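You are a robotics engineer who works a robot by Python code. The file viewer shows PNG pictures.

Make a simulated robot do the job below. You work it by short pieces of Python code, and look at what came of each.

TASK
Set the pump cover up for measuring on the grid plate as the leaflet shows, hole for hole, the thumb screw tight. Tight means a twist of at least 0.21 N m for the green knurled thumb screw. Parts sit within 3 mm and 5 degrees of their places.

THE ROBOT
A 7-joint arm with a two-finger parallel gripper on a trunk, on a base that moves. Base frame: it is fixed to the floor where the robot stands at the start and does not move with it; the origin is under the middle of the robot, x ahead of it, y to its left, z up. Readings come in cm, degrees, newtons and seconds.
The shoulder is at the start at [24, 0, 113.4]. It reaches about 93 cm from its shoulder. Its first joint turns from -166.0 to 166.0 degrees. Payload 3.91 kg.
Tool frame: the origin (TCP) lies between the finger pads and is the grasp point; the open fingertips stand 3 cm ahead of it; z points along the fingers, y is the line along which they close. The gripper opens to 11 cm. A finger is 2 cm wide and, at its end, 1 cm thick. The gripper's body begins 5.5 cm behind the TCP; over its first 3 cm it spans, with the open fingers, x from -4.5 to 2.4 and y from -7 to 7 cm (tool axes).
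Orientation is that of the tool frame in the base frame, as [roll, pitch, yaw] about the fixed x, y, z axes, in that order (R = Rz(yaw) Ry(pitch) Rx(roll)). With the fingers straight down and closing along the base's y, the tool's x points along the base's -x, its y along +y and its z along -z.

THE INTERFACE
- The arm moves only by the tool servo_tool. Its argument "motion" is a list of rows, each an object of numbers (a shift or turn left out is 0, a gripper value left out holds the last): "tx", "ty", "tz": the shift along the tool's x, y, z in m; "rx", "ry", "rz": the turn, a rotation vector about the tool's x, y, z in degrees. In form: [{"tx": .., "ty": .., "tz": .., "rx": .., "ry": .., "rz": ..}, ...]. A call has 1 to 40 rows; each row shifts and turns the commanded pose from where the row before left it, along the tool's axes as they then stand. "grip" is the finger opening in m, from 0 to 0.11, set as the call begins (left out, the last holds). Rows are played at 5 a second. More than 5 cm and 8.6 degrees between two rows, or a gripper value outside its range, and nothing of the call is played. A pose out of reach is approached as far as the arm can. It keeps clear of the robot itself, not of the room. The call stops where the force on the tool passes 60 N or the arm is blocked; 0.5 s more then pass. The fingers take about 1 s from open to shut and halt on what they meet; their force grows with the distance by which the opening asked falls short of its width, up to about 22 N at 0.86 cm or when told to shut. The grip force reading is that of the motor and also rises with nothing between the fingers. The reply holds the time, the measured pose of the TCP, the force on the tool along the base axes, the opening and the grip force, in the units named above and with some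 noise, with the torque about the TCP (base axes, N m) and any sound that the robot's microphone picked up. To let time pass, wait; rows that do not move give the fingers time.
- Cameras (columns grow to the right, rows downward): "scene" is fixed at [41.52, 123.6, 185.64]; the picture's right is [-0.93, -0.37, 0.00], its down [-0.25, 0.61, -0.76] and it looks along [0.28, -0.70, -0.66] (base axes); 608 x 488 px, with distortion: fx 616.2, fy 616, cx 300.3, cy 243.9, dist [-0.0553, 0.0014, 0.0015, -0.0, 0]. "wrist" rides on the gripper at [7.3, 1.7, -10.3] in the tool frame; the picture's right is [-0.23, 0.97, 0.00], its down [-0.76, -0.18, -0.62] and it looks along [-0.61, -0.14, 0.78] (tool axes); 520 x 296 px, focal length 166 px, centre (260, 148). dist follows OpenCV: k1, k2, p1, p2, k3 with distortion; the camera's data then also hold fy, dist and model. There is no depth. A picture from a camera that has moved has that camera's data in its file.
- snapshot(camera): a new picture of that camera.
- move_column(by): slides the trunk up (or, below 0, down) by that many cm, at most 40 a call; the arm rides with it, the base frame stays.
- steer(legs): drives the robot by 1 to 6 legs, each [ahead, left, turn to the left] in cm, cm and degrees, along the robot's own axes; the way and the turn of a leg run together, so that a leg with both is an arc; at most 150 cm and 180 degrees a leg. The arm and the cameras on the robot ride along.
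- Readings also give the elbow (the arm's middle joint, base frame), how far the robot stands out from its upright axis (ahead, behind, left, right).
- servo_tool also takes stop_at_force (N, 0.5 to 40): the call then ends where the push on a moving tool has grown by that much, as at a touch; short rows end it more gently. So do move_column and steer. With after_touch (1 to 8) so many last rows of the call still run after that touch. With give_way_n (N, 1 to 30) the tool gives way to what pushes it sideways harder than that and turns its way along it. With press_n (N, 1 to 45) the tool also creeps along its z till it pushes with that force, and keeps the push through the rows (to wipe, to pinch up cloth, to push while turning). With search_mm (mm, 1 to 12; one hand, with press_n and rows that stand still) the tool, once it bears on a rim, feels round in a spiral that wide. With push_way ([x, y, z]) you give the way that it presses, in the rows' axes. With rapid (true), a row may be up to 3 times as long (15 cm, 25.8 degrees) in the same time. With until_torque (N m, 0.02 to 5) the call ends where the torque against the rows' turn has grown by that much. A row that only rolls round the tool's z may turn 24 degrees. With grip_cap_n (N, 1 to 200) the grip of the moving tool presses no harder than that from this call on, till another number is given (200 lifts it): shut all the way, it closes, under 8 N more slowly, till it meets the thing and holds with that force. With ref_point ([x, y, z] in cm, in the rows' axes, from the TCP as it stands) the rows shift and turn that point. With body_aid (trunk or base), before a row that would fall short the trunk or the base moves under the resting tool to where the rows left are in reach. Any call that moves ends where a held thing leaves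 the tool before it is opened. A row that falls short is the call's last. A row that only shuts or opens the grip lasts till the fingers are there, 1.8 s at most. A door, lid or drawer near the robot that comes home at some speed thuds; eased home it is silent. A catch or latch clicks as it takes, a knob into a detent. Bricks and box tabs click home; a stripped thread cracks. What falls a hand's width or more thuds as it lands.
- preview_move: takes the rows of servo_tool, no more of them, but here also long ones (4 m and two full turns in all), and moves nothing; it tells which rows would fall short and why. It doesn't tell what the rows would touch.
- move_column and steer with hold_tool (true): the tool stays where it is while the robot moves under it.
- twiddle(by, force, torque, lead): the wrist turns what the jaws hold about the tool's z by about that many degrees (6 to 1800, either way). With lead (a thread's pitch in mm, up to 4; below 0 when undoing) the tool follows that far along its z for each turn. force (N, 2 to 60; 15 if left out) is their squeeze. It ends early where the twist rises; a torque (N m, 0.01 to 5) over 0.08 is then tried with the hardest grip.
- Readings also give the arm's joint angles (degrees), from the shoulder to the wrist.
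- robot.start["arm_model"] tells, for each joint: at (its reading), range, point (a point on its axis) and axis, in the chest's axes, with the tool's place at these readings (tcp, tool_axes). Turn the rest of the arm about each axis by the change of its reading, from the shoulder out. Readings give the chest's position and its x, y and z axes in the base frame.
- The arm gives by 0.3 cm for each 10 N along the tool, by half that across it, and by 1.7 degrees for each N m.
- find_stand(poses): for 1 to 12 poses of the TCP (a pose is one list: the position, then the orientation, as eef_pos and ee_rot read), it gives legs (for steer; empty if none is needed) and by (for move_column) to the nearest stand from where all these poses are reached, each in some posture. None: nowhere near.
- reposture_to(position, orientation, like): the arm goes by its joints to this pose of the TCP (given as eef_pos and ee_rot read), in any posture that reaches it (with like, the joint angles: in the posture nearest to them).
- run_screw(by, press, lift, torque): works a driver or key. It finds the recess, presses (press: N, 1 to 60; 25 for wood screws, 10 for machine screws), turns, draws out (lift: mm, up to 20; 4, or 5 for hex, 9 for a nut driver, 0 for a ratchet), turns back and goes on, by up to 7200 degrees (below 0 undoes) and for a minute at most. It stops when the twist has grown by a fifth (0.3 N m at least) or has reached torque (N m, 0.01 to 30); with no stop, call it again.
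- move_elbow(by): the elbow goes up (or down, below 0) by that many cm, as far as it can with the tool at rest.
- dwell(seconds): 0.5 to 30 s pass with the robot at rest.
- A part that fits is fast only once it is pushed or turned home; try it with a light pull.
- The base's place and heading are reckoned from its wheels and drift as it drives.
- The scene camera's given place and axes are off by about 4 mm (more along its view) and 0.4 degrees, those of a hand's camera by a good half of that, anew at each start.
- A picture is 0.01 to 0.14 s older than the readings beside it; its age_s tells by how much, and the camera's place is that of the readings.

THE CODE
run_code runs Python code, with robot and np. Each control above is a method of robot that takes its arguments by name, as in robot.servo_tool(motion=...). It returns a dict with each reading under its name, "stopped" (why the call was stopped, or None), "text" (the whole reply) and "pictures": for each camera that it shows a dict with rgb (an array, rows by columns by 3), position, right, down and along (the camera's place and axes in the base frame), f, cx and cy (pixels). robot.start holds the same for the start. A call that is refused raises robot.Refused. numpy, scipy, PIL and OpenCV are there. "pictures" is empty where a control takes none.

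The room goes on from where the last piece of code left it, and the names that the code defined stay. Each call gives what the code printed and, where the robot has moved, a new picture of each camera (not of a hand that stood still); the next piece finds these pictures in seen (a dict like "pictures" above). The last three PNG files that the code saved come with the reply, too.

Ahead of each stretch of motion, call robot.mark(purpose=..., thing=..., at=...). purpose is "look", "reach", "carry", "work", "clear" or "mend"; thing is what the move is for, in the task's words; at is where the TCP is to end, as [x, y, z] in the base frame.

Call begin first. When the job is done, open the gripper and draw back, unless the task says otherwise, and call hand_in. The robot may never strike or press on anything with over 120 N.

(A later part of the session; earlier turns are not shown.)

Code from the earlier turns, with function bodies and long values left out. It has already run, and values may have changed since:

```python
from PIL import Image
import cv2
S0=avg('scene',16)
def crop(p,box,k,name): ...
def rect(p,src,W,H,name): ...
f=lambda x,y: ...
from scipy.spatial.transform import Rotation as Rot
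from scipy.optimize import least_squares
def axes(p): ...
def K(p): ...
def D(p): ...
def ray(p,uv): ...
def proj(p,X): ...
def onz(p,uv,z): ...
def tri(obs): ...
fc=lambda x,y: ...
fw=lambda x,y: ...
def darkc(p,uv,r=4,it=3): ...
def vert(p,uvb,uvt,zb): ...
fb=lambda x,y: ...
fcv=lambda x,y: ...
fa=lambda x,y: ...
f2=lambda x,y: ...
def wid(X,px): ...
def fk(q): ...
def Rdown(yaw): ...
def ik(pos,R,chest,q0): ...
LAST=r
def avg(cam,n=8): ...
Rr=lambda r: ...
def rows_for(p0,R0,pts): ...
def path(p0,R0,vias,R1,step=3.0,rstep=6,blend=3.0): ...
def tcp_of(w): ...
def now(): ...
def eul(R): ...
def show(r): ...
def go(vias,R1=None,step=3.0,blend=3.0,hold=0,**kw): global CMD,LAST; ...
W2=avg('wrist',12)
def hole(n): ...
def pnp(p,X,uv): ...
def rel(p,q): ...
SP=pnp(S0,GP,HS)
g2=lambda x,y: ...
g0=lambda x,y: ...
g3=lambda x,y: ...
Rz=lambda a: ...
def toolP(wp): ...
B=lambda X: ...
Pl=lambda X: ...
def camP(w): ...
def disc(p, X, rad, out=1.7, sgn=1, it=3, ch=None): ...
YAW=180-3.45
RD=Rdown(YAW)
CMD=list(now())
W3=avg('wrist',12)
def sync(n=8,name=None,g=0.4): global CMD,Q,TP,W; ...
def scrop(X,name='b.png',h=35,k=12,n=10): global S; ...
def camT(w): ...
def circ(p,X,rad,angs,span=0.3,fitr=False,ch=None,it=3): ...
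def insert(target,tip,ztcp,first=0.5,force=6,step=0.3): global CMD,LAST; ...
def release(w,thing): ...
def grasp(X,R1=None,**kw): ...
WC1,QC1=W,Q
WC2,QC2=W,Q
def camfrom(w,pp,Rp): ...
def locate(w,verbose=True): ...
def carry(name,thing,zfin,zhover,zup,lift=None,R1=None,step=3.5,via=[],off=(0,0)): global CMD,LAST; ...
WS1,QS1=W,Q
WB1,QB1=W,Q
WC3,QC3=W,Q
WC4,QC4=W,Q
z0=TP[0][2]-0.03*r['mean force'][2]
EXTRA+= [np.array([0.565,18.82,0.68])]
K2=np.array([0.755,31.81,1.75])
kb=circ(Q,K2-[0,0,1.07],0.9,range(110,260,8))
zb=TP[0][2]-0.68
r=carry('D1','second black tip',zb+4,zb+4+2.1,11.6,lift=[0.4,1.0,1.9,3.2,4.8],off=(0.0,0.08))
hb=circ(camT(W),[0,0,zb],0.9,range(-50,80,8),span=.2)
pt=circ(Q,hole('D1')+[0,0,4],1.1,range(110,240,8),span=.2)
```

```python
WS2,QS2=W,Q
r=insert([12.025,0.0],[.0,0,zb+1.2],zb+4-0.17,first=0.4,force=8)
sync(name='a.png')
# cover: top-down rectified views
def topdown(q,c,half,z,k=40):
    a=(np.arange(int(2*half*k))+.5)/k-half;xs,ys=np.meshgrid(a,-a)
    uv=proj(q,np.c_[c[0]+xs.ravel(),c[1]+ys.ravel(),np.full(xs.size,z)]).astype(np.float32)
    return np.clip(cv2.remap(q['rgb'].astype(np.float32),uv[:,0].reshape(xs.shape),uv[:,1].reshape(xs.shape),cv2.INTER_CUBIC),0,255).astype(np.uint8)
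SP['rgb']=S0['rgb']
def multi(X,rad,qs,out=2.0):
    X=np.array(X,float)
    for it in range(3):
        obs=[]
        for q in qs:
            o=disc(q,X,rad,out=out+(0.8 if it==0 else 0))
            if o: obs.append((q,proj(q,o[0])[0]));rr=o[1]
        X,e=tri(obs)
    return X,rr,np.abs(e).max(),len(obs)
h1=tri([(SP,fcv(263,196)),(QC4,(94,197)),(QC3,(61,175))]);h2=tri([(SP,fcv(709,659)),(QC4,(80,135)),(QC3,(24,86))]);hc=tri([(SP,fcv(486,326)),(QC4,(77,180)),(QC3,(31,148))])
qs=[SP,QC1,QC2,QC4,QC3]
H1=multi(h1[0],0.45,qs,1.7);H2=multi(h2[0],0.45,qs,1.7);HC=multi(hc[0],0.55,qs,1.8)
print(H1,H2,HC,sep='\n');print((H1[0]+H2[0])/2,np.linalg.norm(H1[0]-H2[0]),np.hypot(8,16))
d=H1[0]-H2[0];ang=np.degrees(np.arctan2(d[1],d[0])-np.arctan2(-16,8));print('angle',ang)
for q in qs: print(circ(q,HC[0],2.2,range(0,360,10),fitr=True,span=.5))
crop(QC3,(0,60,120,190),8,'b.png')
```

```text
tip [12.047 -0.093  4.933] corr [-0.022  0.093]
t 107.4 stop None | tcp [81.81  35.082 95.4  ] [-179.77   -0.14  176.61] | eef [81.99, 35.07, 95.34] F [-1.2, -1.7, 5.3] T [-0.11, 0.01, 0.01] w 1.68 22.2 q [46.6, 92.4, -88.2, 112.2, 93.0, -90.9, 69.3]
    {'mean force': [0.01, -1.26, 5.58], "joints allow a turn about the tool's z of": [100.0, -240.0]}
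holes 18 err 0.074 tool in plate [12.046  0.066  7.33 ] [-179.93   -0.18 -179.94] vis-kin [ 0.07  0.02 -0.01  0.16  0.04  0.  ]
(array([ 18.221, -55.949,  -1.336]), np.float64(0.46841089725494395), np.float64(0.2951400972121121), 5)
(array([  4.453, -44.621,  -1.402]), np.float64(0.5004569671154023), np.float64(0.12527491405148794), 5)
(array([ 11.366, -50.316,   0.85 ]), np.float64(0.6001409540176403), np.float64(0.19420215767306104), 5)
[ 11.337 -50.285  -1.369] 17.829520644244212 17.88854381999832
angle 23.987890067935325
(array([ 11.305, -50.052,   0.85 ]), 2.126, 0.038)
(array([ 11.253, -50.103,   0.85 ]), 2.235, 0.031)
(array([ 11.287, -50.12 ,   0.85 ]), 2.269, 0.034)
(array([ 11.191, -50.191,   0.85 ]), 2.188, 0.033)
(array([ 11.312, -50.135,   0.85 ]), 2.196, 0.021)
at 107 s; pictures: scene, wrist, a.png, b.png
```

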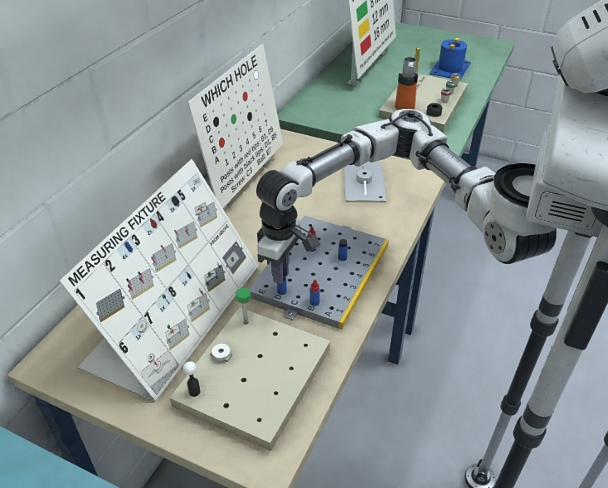

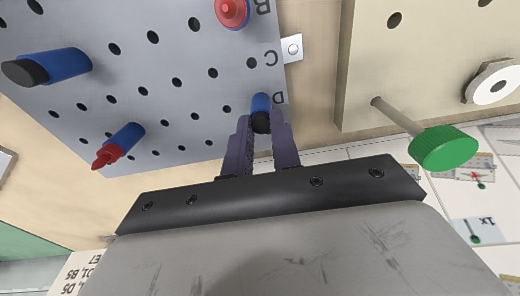

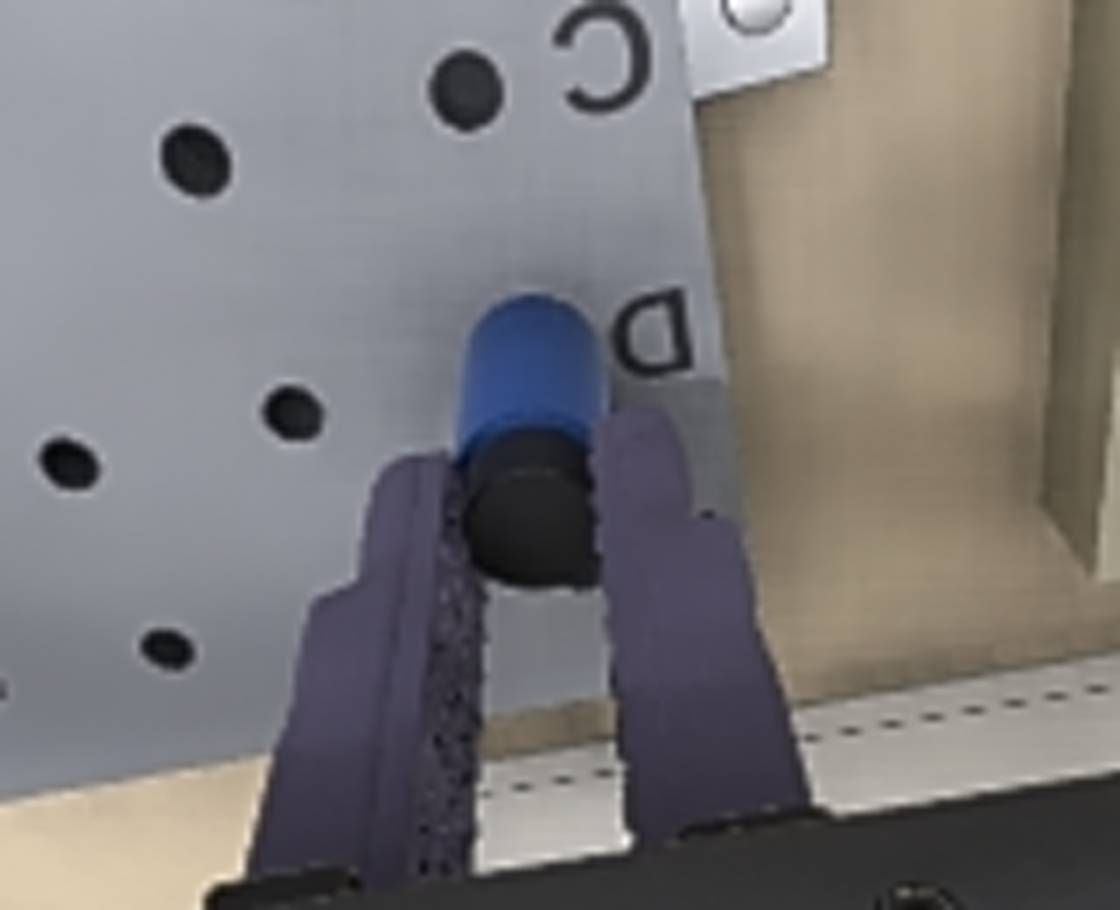

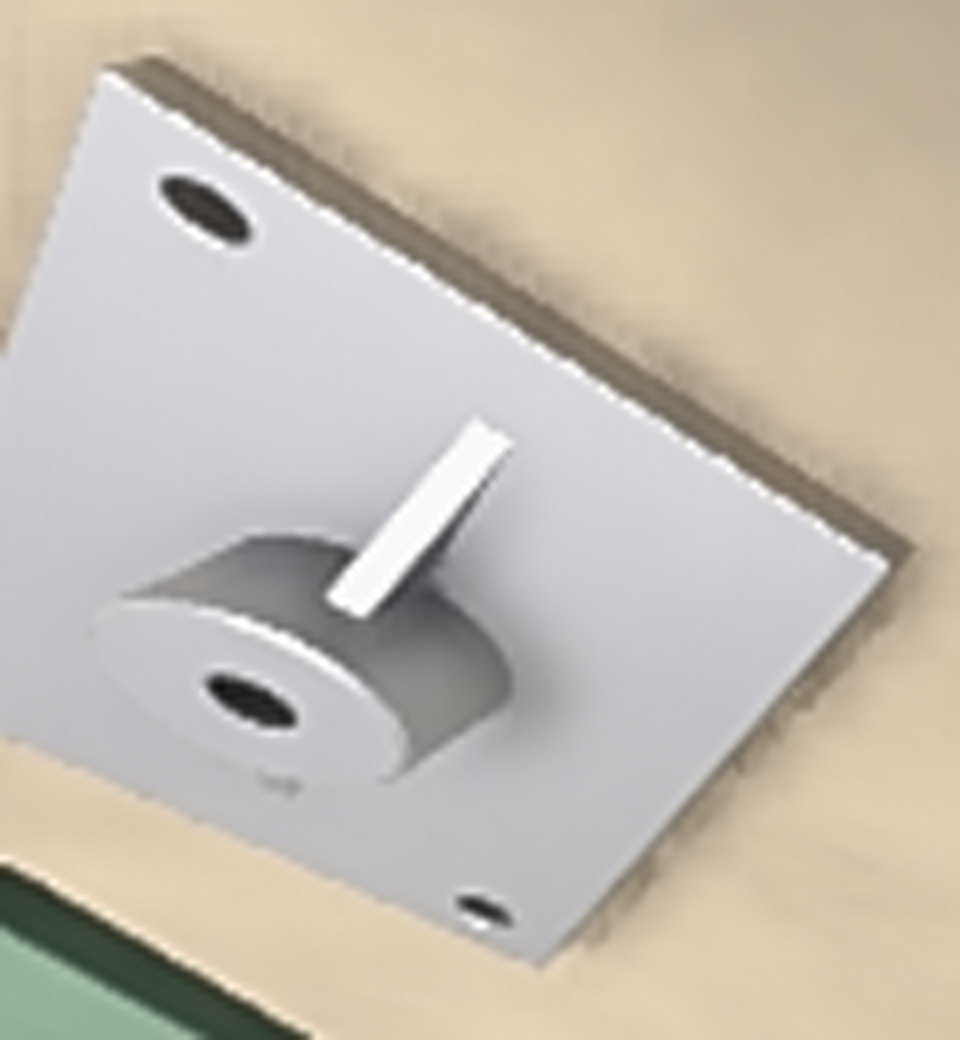

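```python
z0=TP[0][2]-0.03*r['mean force'][2]
release(0.038,'second black tip');sync();CMD[0]=B([TP[0][0],TP[0][1],min(z0,TP[0][2])])
CC=np.array([11.34,-50.28,0]);RC=Rdown(YAW+24+55)
vias=[B(hole('D1')+[0,0,13.2]),B([11.6,-26,12.6]),B(CC+[0,0,9]),B(CC+[0,0,2.2])]
print(robot.preview_move(motion=rows_for(CMD[0],CMD[1],path(CMD[0],CMD[1],vias,RC,step=3.5,blend=2.8)))['text'])
robot.mark(purpose='reach',thing='pump cover',at=B(CC+[0,0,1.95]).tolist())
def go2(vias,R1,step=3.5,blend=2.8,pre=2,post=2,lift=[],**kw):
    # like go, but the turn runs only in the middle of the way
    global CMD,LAST
    pts=[CMD[0]+[0,0,z] for z in lift]
    pts+=[p for p,_ in path(pts[-1] if pts else CMD[0],CMD[1],vias,CMD[1],step=step,blend=blend)]
    n=len(pts);w=Rot.from_matrix(CMD[1].T@R1).as_rotvec()
    t=np.clip((np.arange(1,n+1)-pre)/(n-pre-post),0,1);u=0.5*t+0.5*t*t*(3-2*t)
    pts=[(p,CMD[1]@Rot.from_rotvec(w*k).as_matrix()) for p,k in zip(pts,u)]
    r=robot.servo_tool(motion=rows_for(CMD[0],CMD[1],pts),**kw);LAST=r
    CMD=[pts[-1][0],R1] if not r['stopped'] else list(now());show(r);return r
r=go2(vias,RC,grip=0.066)
sync();crop(W,(0,0,520,230),3,'a.png')
for X,ra in ((H1[0],.48),(H2[0],.48),(HC[0],.6)): print(circ(Q,X,ra,range(0,360,15),fitr=True,span=.3))
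print(circ(Q,HC[0],2.2,range(0,360,10),fitr=True))
```

```text
t 108.6 stop None | tcp [81.956 35.168 95.347] [-179.89   -0.21  176.56] | eef [81.98, 35.06, 95.34] F [0.2, -0.1, -0.3] T [-0.04, 0.0, -0.01] w 3.78 0.1 q [46.7, 92.4, -88.2, 112.3, 93.1, -90.9, 69.2]
    {'mean force': [0.01, -0.17, 0.11], "joints allow a turn about the tool's z of": [100.0, -240.0]}
holes 17 err 0.074 tool in plate [12.039  0.059  7.336] [ 179.95   -0.23 -179.93] vis-kin [-0.08 -0.08  0.05  0.16  0.02  0.06]
every row is in reach
t 113.6 stop None | tcp [ 78.172 -15.087  90.374] [-179.74    0.13 -104.65] | eef [78.31, -15.13, 90.28] F [0.1, -0.8, 0.5] T [0.0, 0.01, -0.02] w 6.55 0.0 q [86.3, 83.8, -86.9, 80.8, 83.5, -91.8, -81.1]
    {"joints allow a turn about the tool's z of": [260.0, -90.0]}
no holes; tool [ 11.362 -50.248   2.31 ]
(array([ 18.304, -55.88 ,  -1.336]), 0.527, 0.011)
(array([  4.465, -44.394,  -1.402]), 0.53, 0.017)
(array([ 11.421, -50.148,   0.85 ]), 0.633, 0.003)
(array([ 11.448, -50.215,   0.85 ]), 2.158, 0.017)
at 114 s; pictures: scene, wrist, a.png
```

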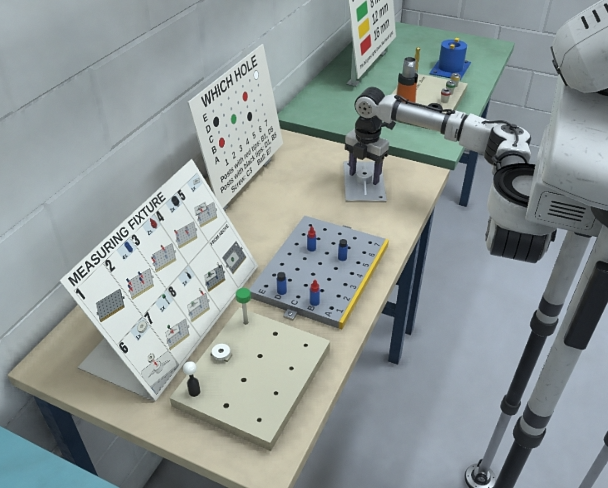

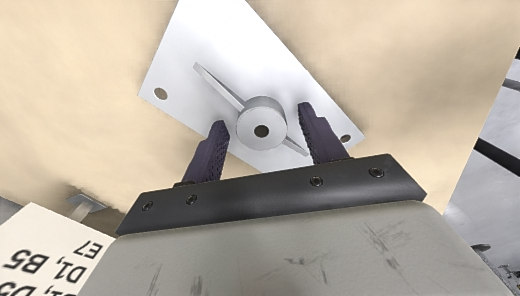

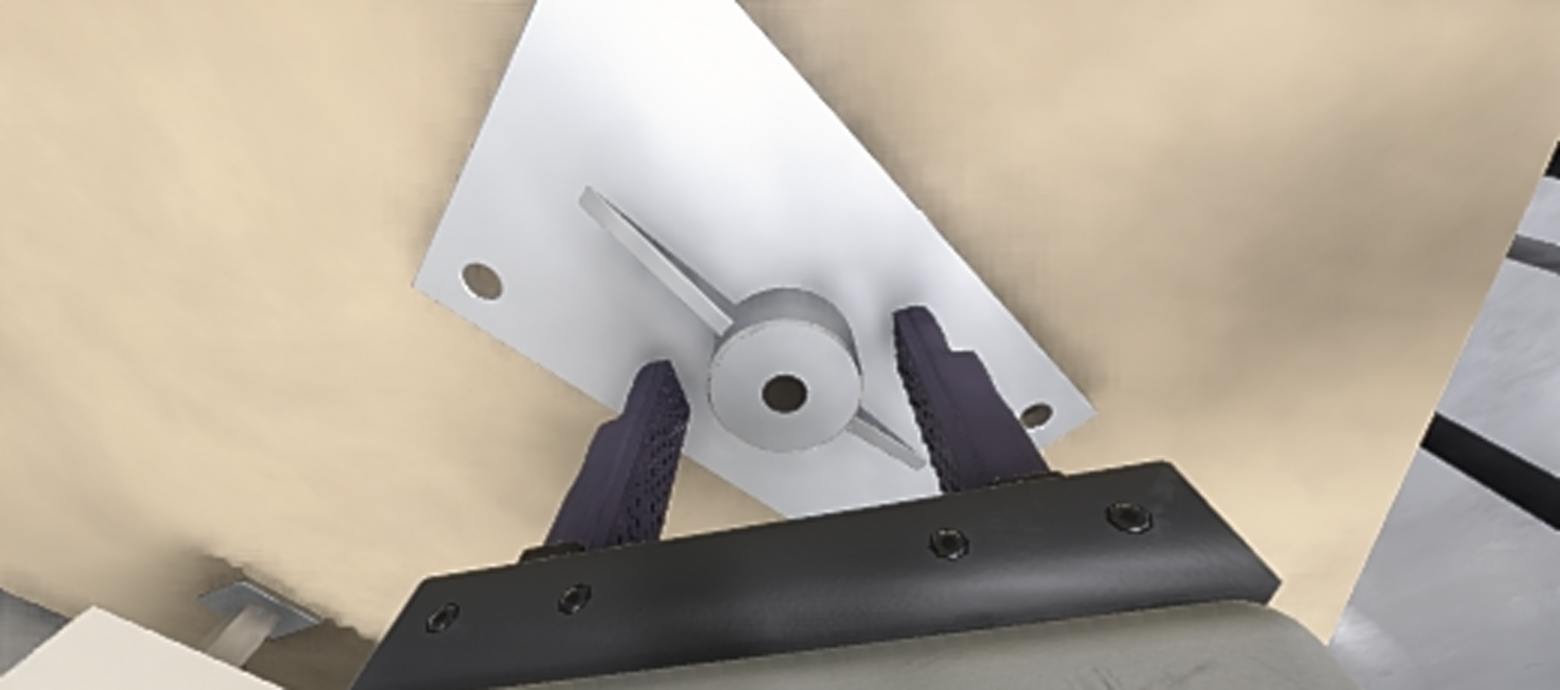

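```python
r=grasp([11.40,-50.15,2.0])
assert 4.0<r['grip_width']<4.6
def coverT():
    q=camT(W);out=[]
    for X,ra in zip(HT,(.53,.53,.63)): out.append(circ(q,X,ra,range(0,360,12),span=.3)[0])
    return np.array(out)
HT=np.array([TP[1].T@(X-TP[0]) for X in (np.array([18.304,-55.88,-1.37]),np.array([4.465,-44.394,-1.37]),np.array([11.42,-50.15,.85]))])
HT=coverT();print(HT,np.linalg.norm(HT[0]-HT[1]))
zb=TP[0][2]+1.97
C3=hole('C3');RC2=Rdown(YAW+55)
robot.mark(purpose='carry',thing='pump cover',at=B(C3+[0,0,zb+5.07]).tolist())
p0=TP[0]
r=go2([B([p0[0],p0[1],14]),B(C3+[0,0,14]),B(C3+[0,0,zb+7.6])],RC2,step=2.8,blend=5,lift=[0.4,1.2,2.4],pre=4)
sync(g=1);crop(W,(0,0,520,230),3,'a.png');HT=coverT();print(HT,np.linalg.norm(HT[0]-HT[1]));print(TP[0]+HT@TP[1].T)
gs=scrop(hole('C3')+[0,0,4],h=55,k=8)
```

```text
t 114.9 stop None | tcp [ 78.343 -15.086  90.042] [-179.71    0.1  -104.53] | eef [78.44, -15.03, 89.91] F [-0.6, -0.1, 0.1] T [-0.02, -0.01, 0.02] w 4.35 22.0 q [86.1, 83.6, -87.0, 80.6, 83.2, -91.6, -81.1]
    {'mean force': [-0.12, 0.06, 0.15], "joints allow a turn about the tool's z of": [260.0, -90.0]}
no holes; tool [ 11.532 -50.237   1.978]
[[ 4.255 -7.895  3.38 ]
 [-4.232  7.882  3.314]
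 [-0.001 -0.027  1.127]] 17.915062495349883
t 120.9 stop None | tcp [77.236 27.257 99.293] [-179.78   -0.19 -128.27] | eef [77.41, 27.48, 99.27] F [0.0, -0.4, -4.1] T [-0.02, 0.0, 0.0] w 4.35 22.1 q [61.3, 94.4, -82.3, 122.0, 97.5, -94.4, 9.5]
    {"joints allow a turn about the tool's z of": [170.0, -180.0]}
holes 5 err 0.076 tool in plate [ 8.04  -8.045 11.213] [-179.89    0.   -124.75] vis-kin [ 0.16 -0.01 -0.02  0.22 -0.02  0.07]
[[ 4.262 -7.884  3.38 ]
 [-4.219  7.876  3.314]
 [-0.003 -0.021  1.127]] 17.897534520931014
[[ 12.094 -16.044   7.848]
 [  3.979  -0.092   7.883]
 [  8.061  -8.055  10.085]]
at 121 s; pictures: scene, wrist, a.png, b.png
```

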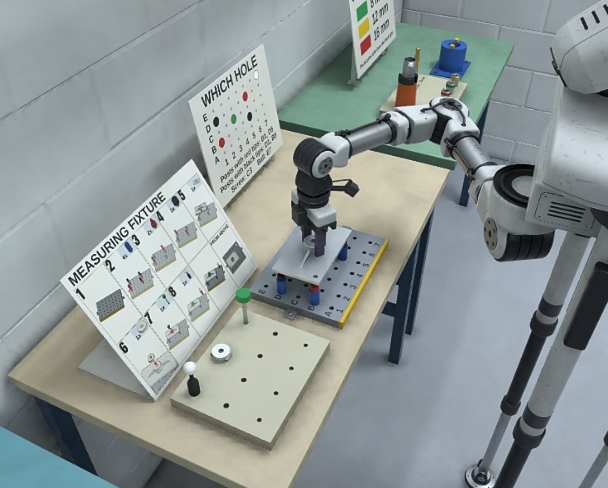

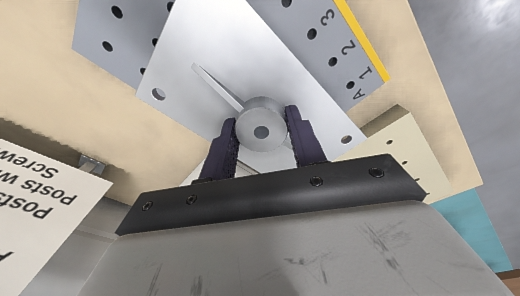

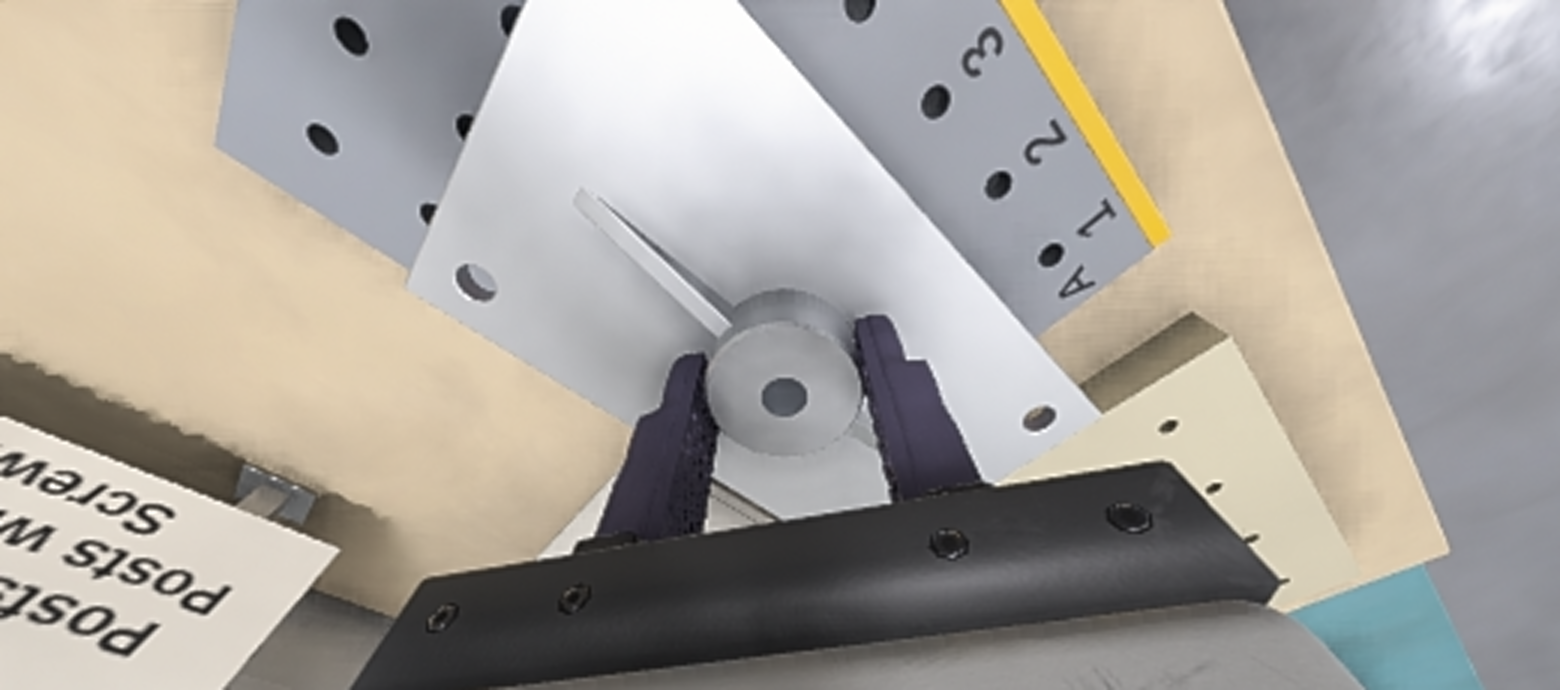

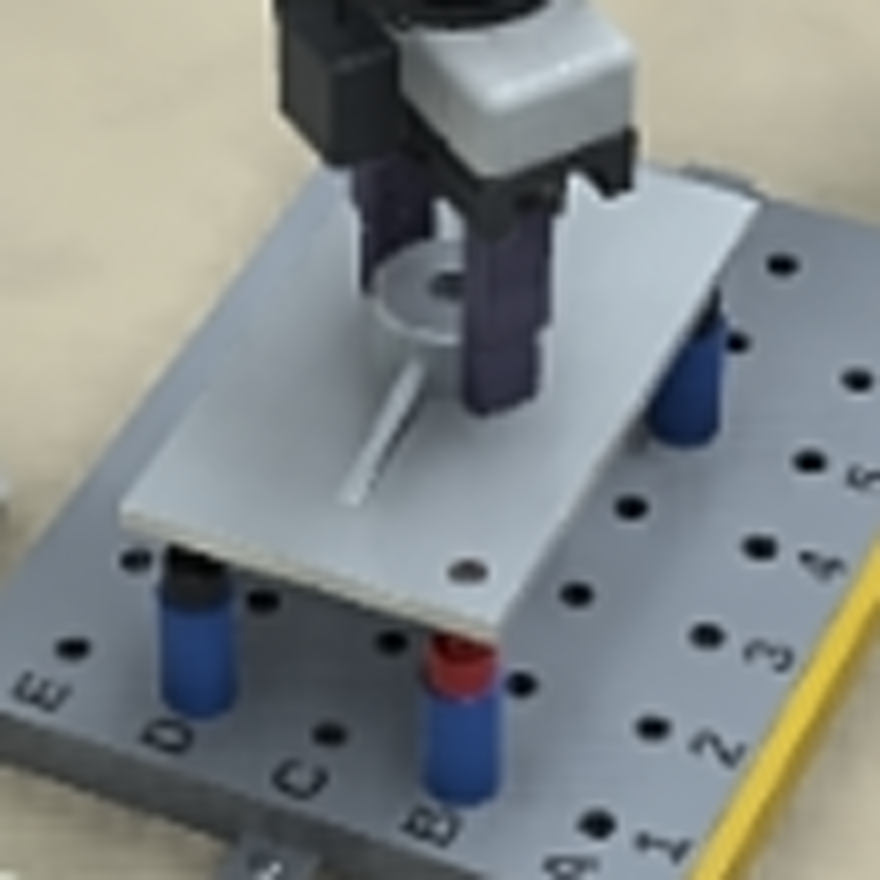

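```python
print(onz(SP,darkc(S,gs(467,571),4),7.88))
Rt=Rz(-0.35)@CMD[1];a=TP[0]+[-0.02,0.07,-0.25]
pts=[(B(a),Rt)]+[(B([a[0],a[1],z]),Rt) for z in np.linspace(a[2],8.7,10)[1:]]
r=robot.servo_tool(motion=rows_for(CMD[0],CMD[1],pts)+[dict(tx=0.)]*2,stop_at_force=8);show(r);CMD[1]=Rt
sync();crop(W,(0,0,520,230),3,'a.png');HT2=coverT();print(TP[0]+HT2@TP[1].T)
gs=scrop(hole('C3')+[0,0,4],h=55,k=8)
```

```text
[[ 3.929 -0.025  7.88 ]]
t 123.5 stop stopped in row 11: the force on the tool changed by as much as was asked; the commanded pose now lies on the row's line, as far along as the tool got | tcp [77.348 27.469 97.439] [-179.76   -0.06 -128.69] | eef [77.27, 27.49, 97.27] F [0.0, -0.1, -2.3] T [0.04, -0.02, 0.02] w 4.35 21.8 q [61.3, 92.8, -84.4, 122.6, 95.2, -93.4, 10.4]
    {"joints allow a turn about the tool's z of": [160.0, -180.0], 'stopped in row 11': "the force on the tool changed by as much as was asked; the commanded pose now lies on the row's line, as far along as the tool got"}
holes 7 err 0.089 tool in plate [ 7.932 -7.918  9.354] [-179.88    0.07 -125.26] vis-kin [-0.05 -0.1  -0.02  0.18  0.02 -0.01]
[[ 11.965 -15.956   5.985]
 [  3.95    0.114   6.028]
 [  7.953  -7.932   8.226]]
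at 124 s; pictures: scene, wrist, a.png, b.png
```

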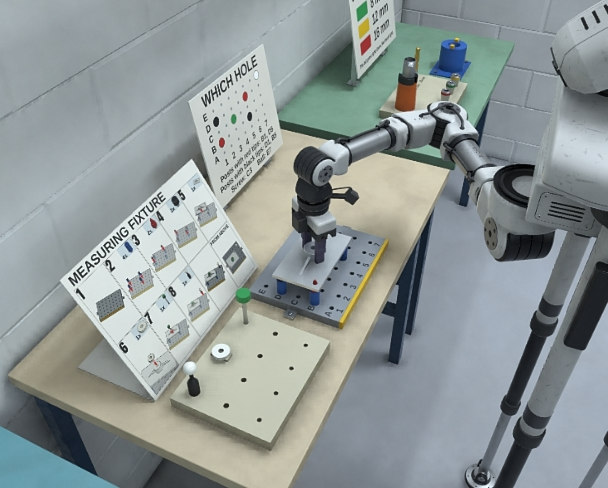

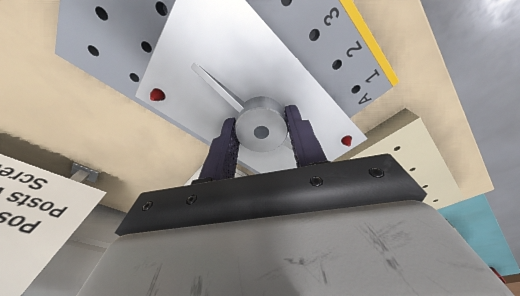

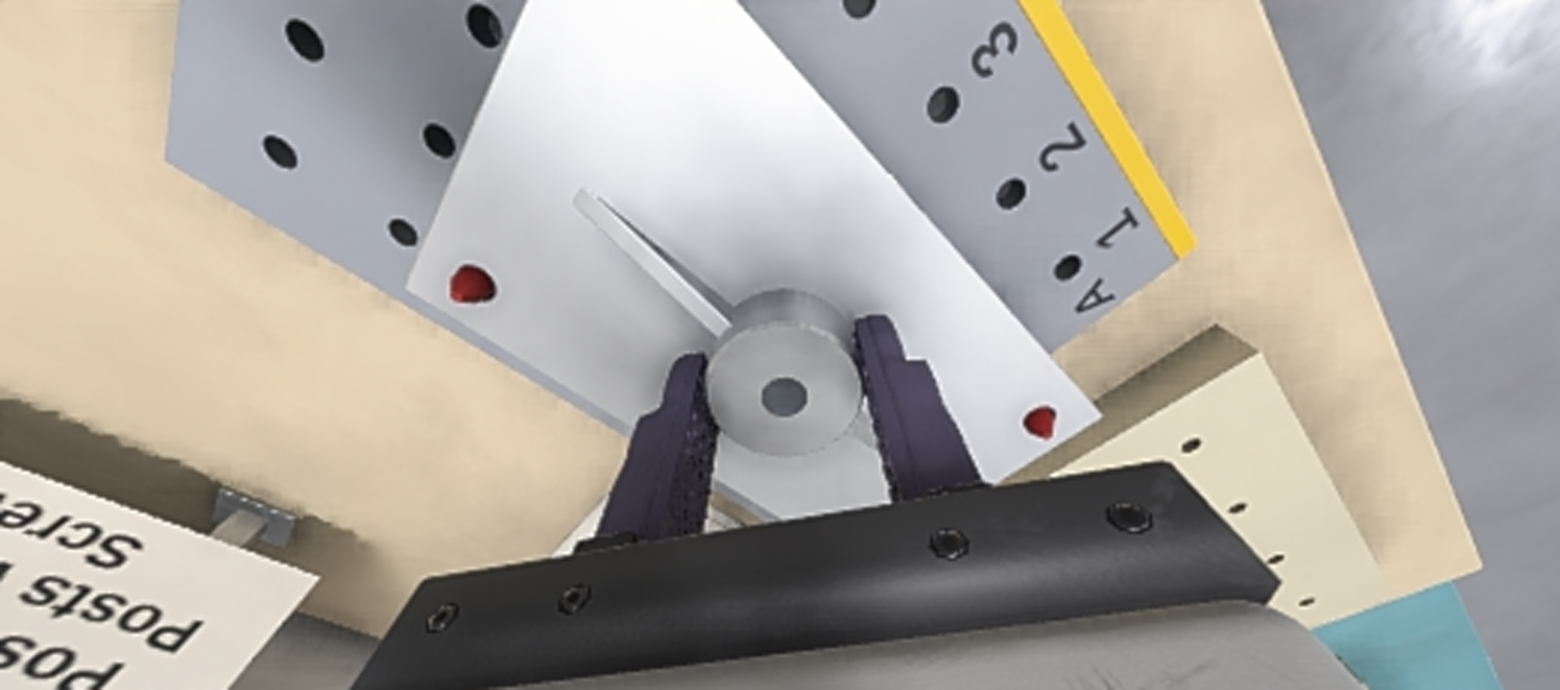

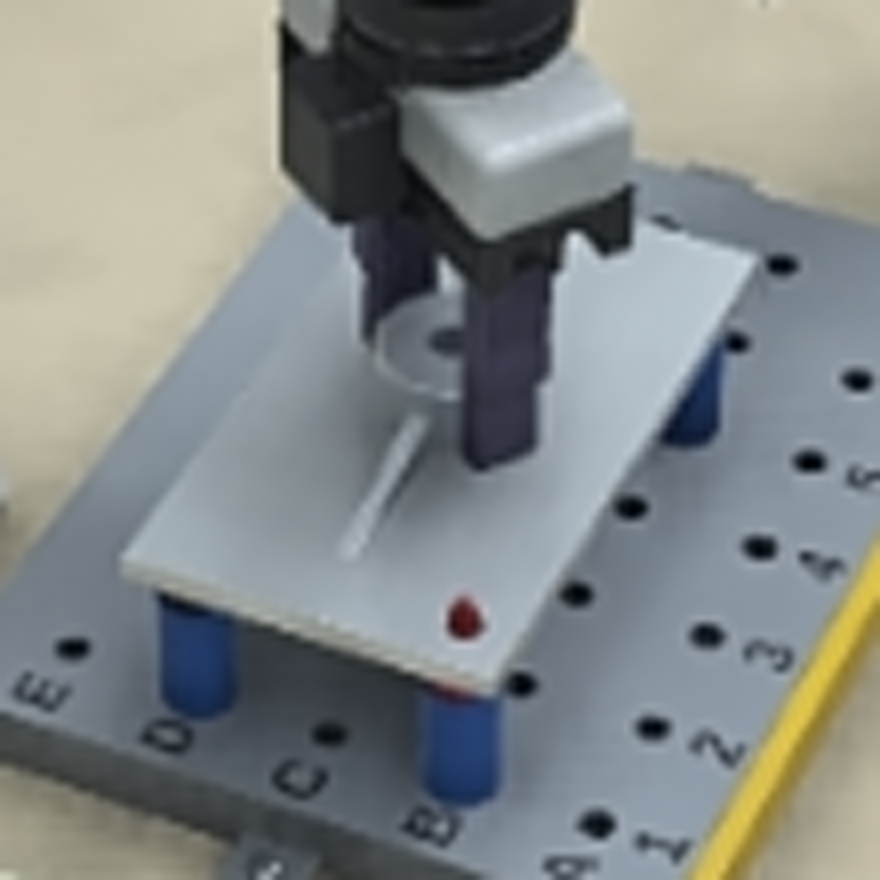

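```python
robot.mark(purpose='work',thing='pump cover',at=B(C3+[0,0,9.2]).tolist())
r=robot.servo_tool(motion=[dict(tz=0.0015)]*3+[dict(tx=0.)]*3);show(r)
sync();crop(W,(0,0,520,230),3,'a.png');HT2=coverT();print(TP[0]+HT2@TP[1].T)
gs=scrop(hole('C3')+[0,6,4],h=40,k=12)
# thickness from the earlier close picture
gb=lambda x,y:((x+.5)/8-.5,60+(y+.5)/8-.5)
Xc=onz(QC3,gb(889,566),-1.37)[0];print('thick',least_squares(lambda h:proj(QC3,Xc+[0,0,h[0]])[0]-gb(915,548),[-.5]).x)
```

```text
t 124.8 stop None | tcp [77.339 27.47  97.43 ] [-179.75   -0.06 -128.69] | eef [77.27, 27.49, 97.27] F [-0.1, -0.5, 7.4] T [0.01, 0.08, 0.0] w 4.35 21.8 q [61.2, 92.7, -84.4, 122.5, 95.1, -93.4, 10.3]
    {'mean force': [-0.03, -0.41, 7.02], "joints allow a turn about the tool's z of": [160.0, -180.0]}
holes 7 err 0.093 tool in plate [ 7.93  -7.919  9.351] [-179.87    0.08 -125.26] vis-kin [-0.04 -0.1  -0.02  0.18  0.02 -0.02]
[[ 11.966 -15.957   5.982]
 [  3.95    0.114   6.026]
 [  7.95   -7.933   8.224]]
thick [-0.679]
at 125 s; pictures: scene, wrist, a.png, b.png
```

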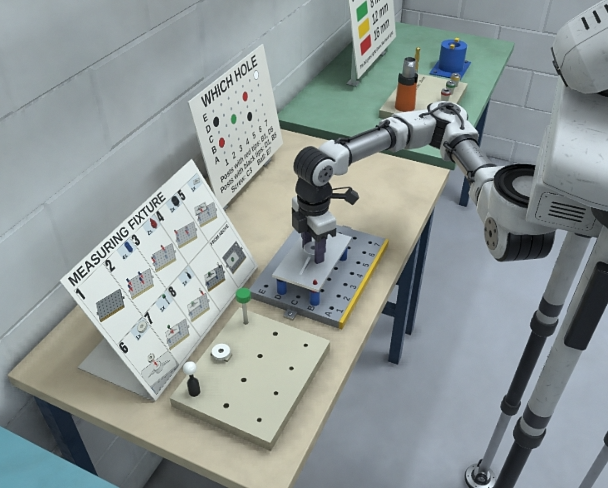

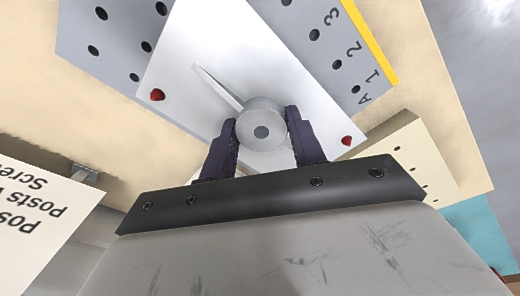

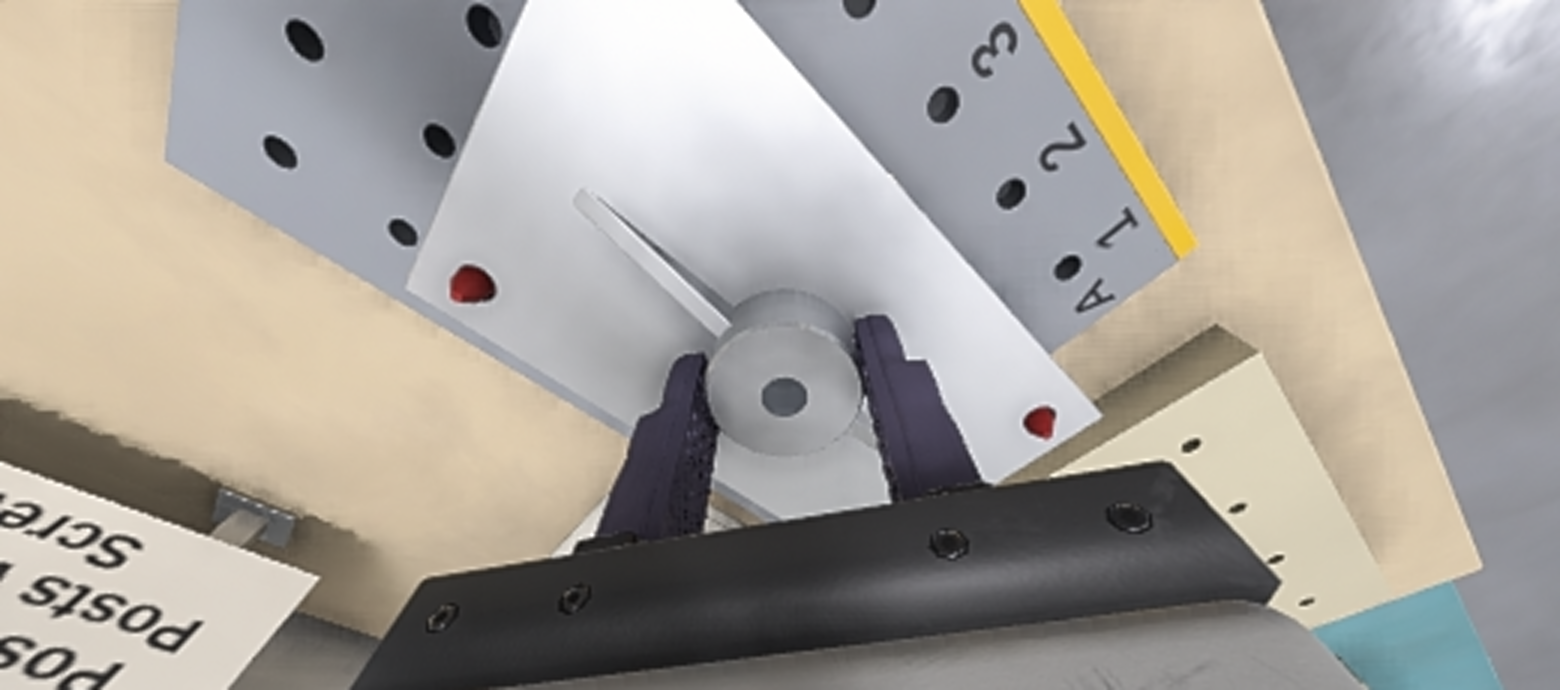

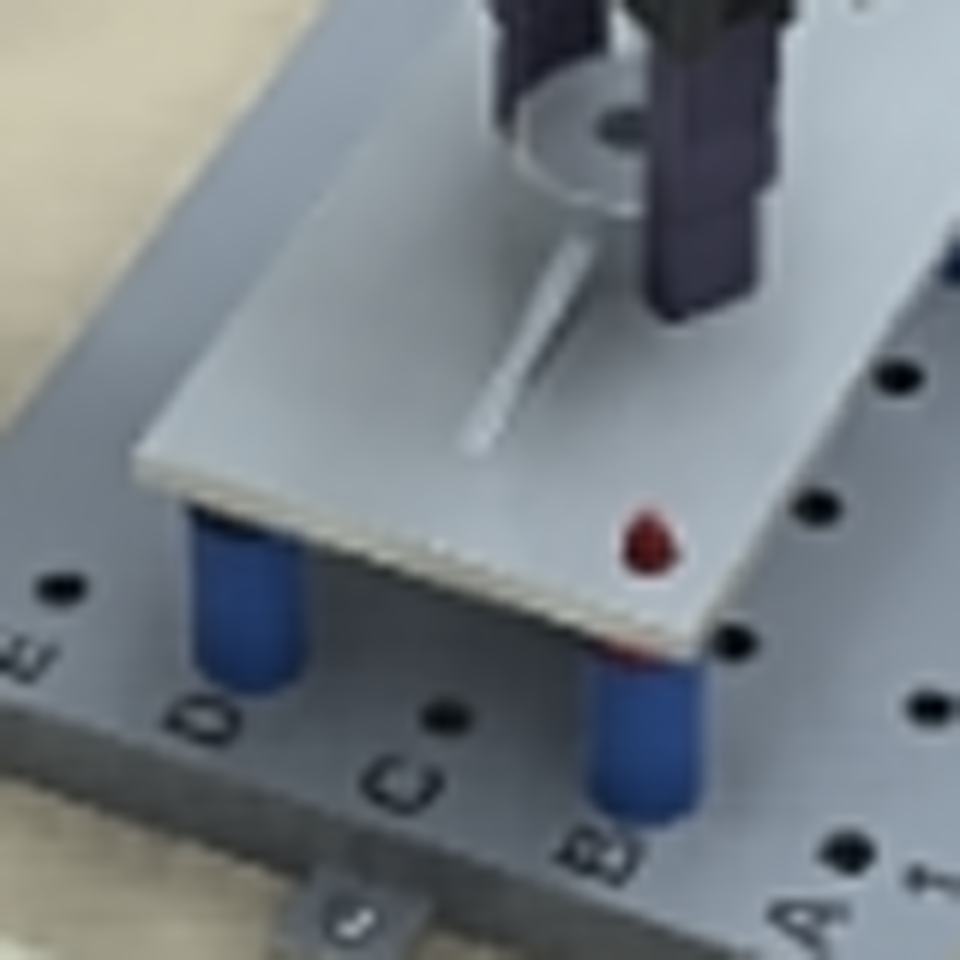

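```python
ZCMD=TP[0][2]-0.03*7
Q2=locate(W2);Q3=locate(W3)
qs=[SP,Q2,Q3,QB1,QS2]
WA=multi([14.6,21.83,2.22],0.5,qs,1.8);print(WA)
for q in qs: print(circ(q,WA[0],1.8,range(0,360,10),fitr=True),circ(q,WA[0],.5,range(0,360,10),fitr=True,span=.25))
print('screw')
for z in (9.2,9.3,9.4):
    print(z,[circ(q,[14.46,12.08,z],1.5,a,fitr=False)[0].round(2).tolist() for q,a in ((SP,range(200,340,8)),(Q2,range(-80,80,8)),(QS2,range(-20,130,8)),(QS1,range(-20,130,8)))])
print(circ(Q2,[14.46,12.08,9.3],1.5,range(0,360,8),fitr=True),circ(QS2,[14.46,12.08,9.3],1.5,range(0,360,8),fitr=True))
def overlay(q,circles,box,k,name):
    x0,y0,x1,y1=box;im=np.clip(cv2.resize(q['rgb'].astype(np.float32)[y0:y1,x0:x1],None,fx=k,fy=k,interpolation=cv2.INTER_CUBIC),0,255).astype(np.uint8).copy()
    a=np.radians(np.arange(0,360,8))
    for X,ra,col in circles:
        for u,v in proj(q,np.array(X)+np.c_[np.cos(a),np.sin(a),0*a]*ra): cv2.circle(im,(int((u-x0+.5)*k),int((v-y0+.5)*k)),1,col,-1)
    Image.fromarray(im).save(name)
cs=[([14.46,12.08,9.3],1.5,(255,0,0)),([14.46,12.08,7.9],1.5,(255,255,0)),([14.46,12.09,0.68],.4,(255,0,0)),([14.46,12.08,5],.4,(255,0,0)),(WA[0],1.8,(255,0,0)),(WA[0]-[0,0,.8],1.8,(0,0,255))]
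overlay(QS2,cs,(350,45,510,160),9,'a.png')
overlay(QS1,cs,(360,55,520,190),9,'b.png')
```

```text
holes 30 err 0.046 tool in plate [ 6.631 12.173 16.956] [ 179.73   -0.09 -179.76] vis-kin [-0.06  0.04  0.09  0.14  0.08  0.04]
holes 26 err 0.050 tool in plate [ 7.406 12.31   8.601] [179.83  -0.02 179.8 ] vis-kin [ 0.12  0.06  0.02  0.08  0.08 -0.02]
(array([14.595, 21.838,  2.207]), np.float64(0.5510437917709355), np.float64(0.1706517014114297), 5)
(array([14.607, 21.85 ,  2.207]), 1.807, 0.013) (array([14.603, 21.864,  2.207]), 0.521, 0.017)
(array([14.617, 21.845,  2.207]), 1.808, 0.011) (array([14.607, 21.831,  2.207]), 0.527, 0.012)
(array([14.567, 21.812,  2.207]), 1.805, 0.01) (array([14.557, 21.813,  2.207]), 0.545, 0.01)
(array([14.593, 21.828,  2.207]), 1.813, 0.015) (array([14.577, 21.825,  2.207]), 0.549, 0.011)
(array([14.608, 21.837,  2.207]), 1.809, 0.009) (array([14.606, 21.864,  2.207]), 0.551, 0.01)
screw
9.2 [[14.64, 11.83, 9.2], [14.74, 12.07, 9.2], [14.88, 12.51, 9.2], [15.12, 12.77, 9.2]]
9.3 [[14.64, 11.91, 9.3], [14.65, 12.08, 9.3], [14.77, 12.39, 9.3], [14.96, 12.59, 9.3]]
9.4 [[14.58, 12.0, 9.4], [14.55, 12.09, 9.4], [14.67, 12.27, 9.4], [14.81, 12.41, 9.4]]
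(array([14.662, 12.073,  9.3  ]), 1.488, 0.015) (array([14.716, 12.346,  9.3  ]), 1.529, 0.012)
at 125 s; pictures: a.png, b.png
```

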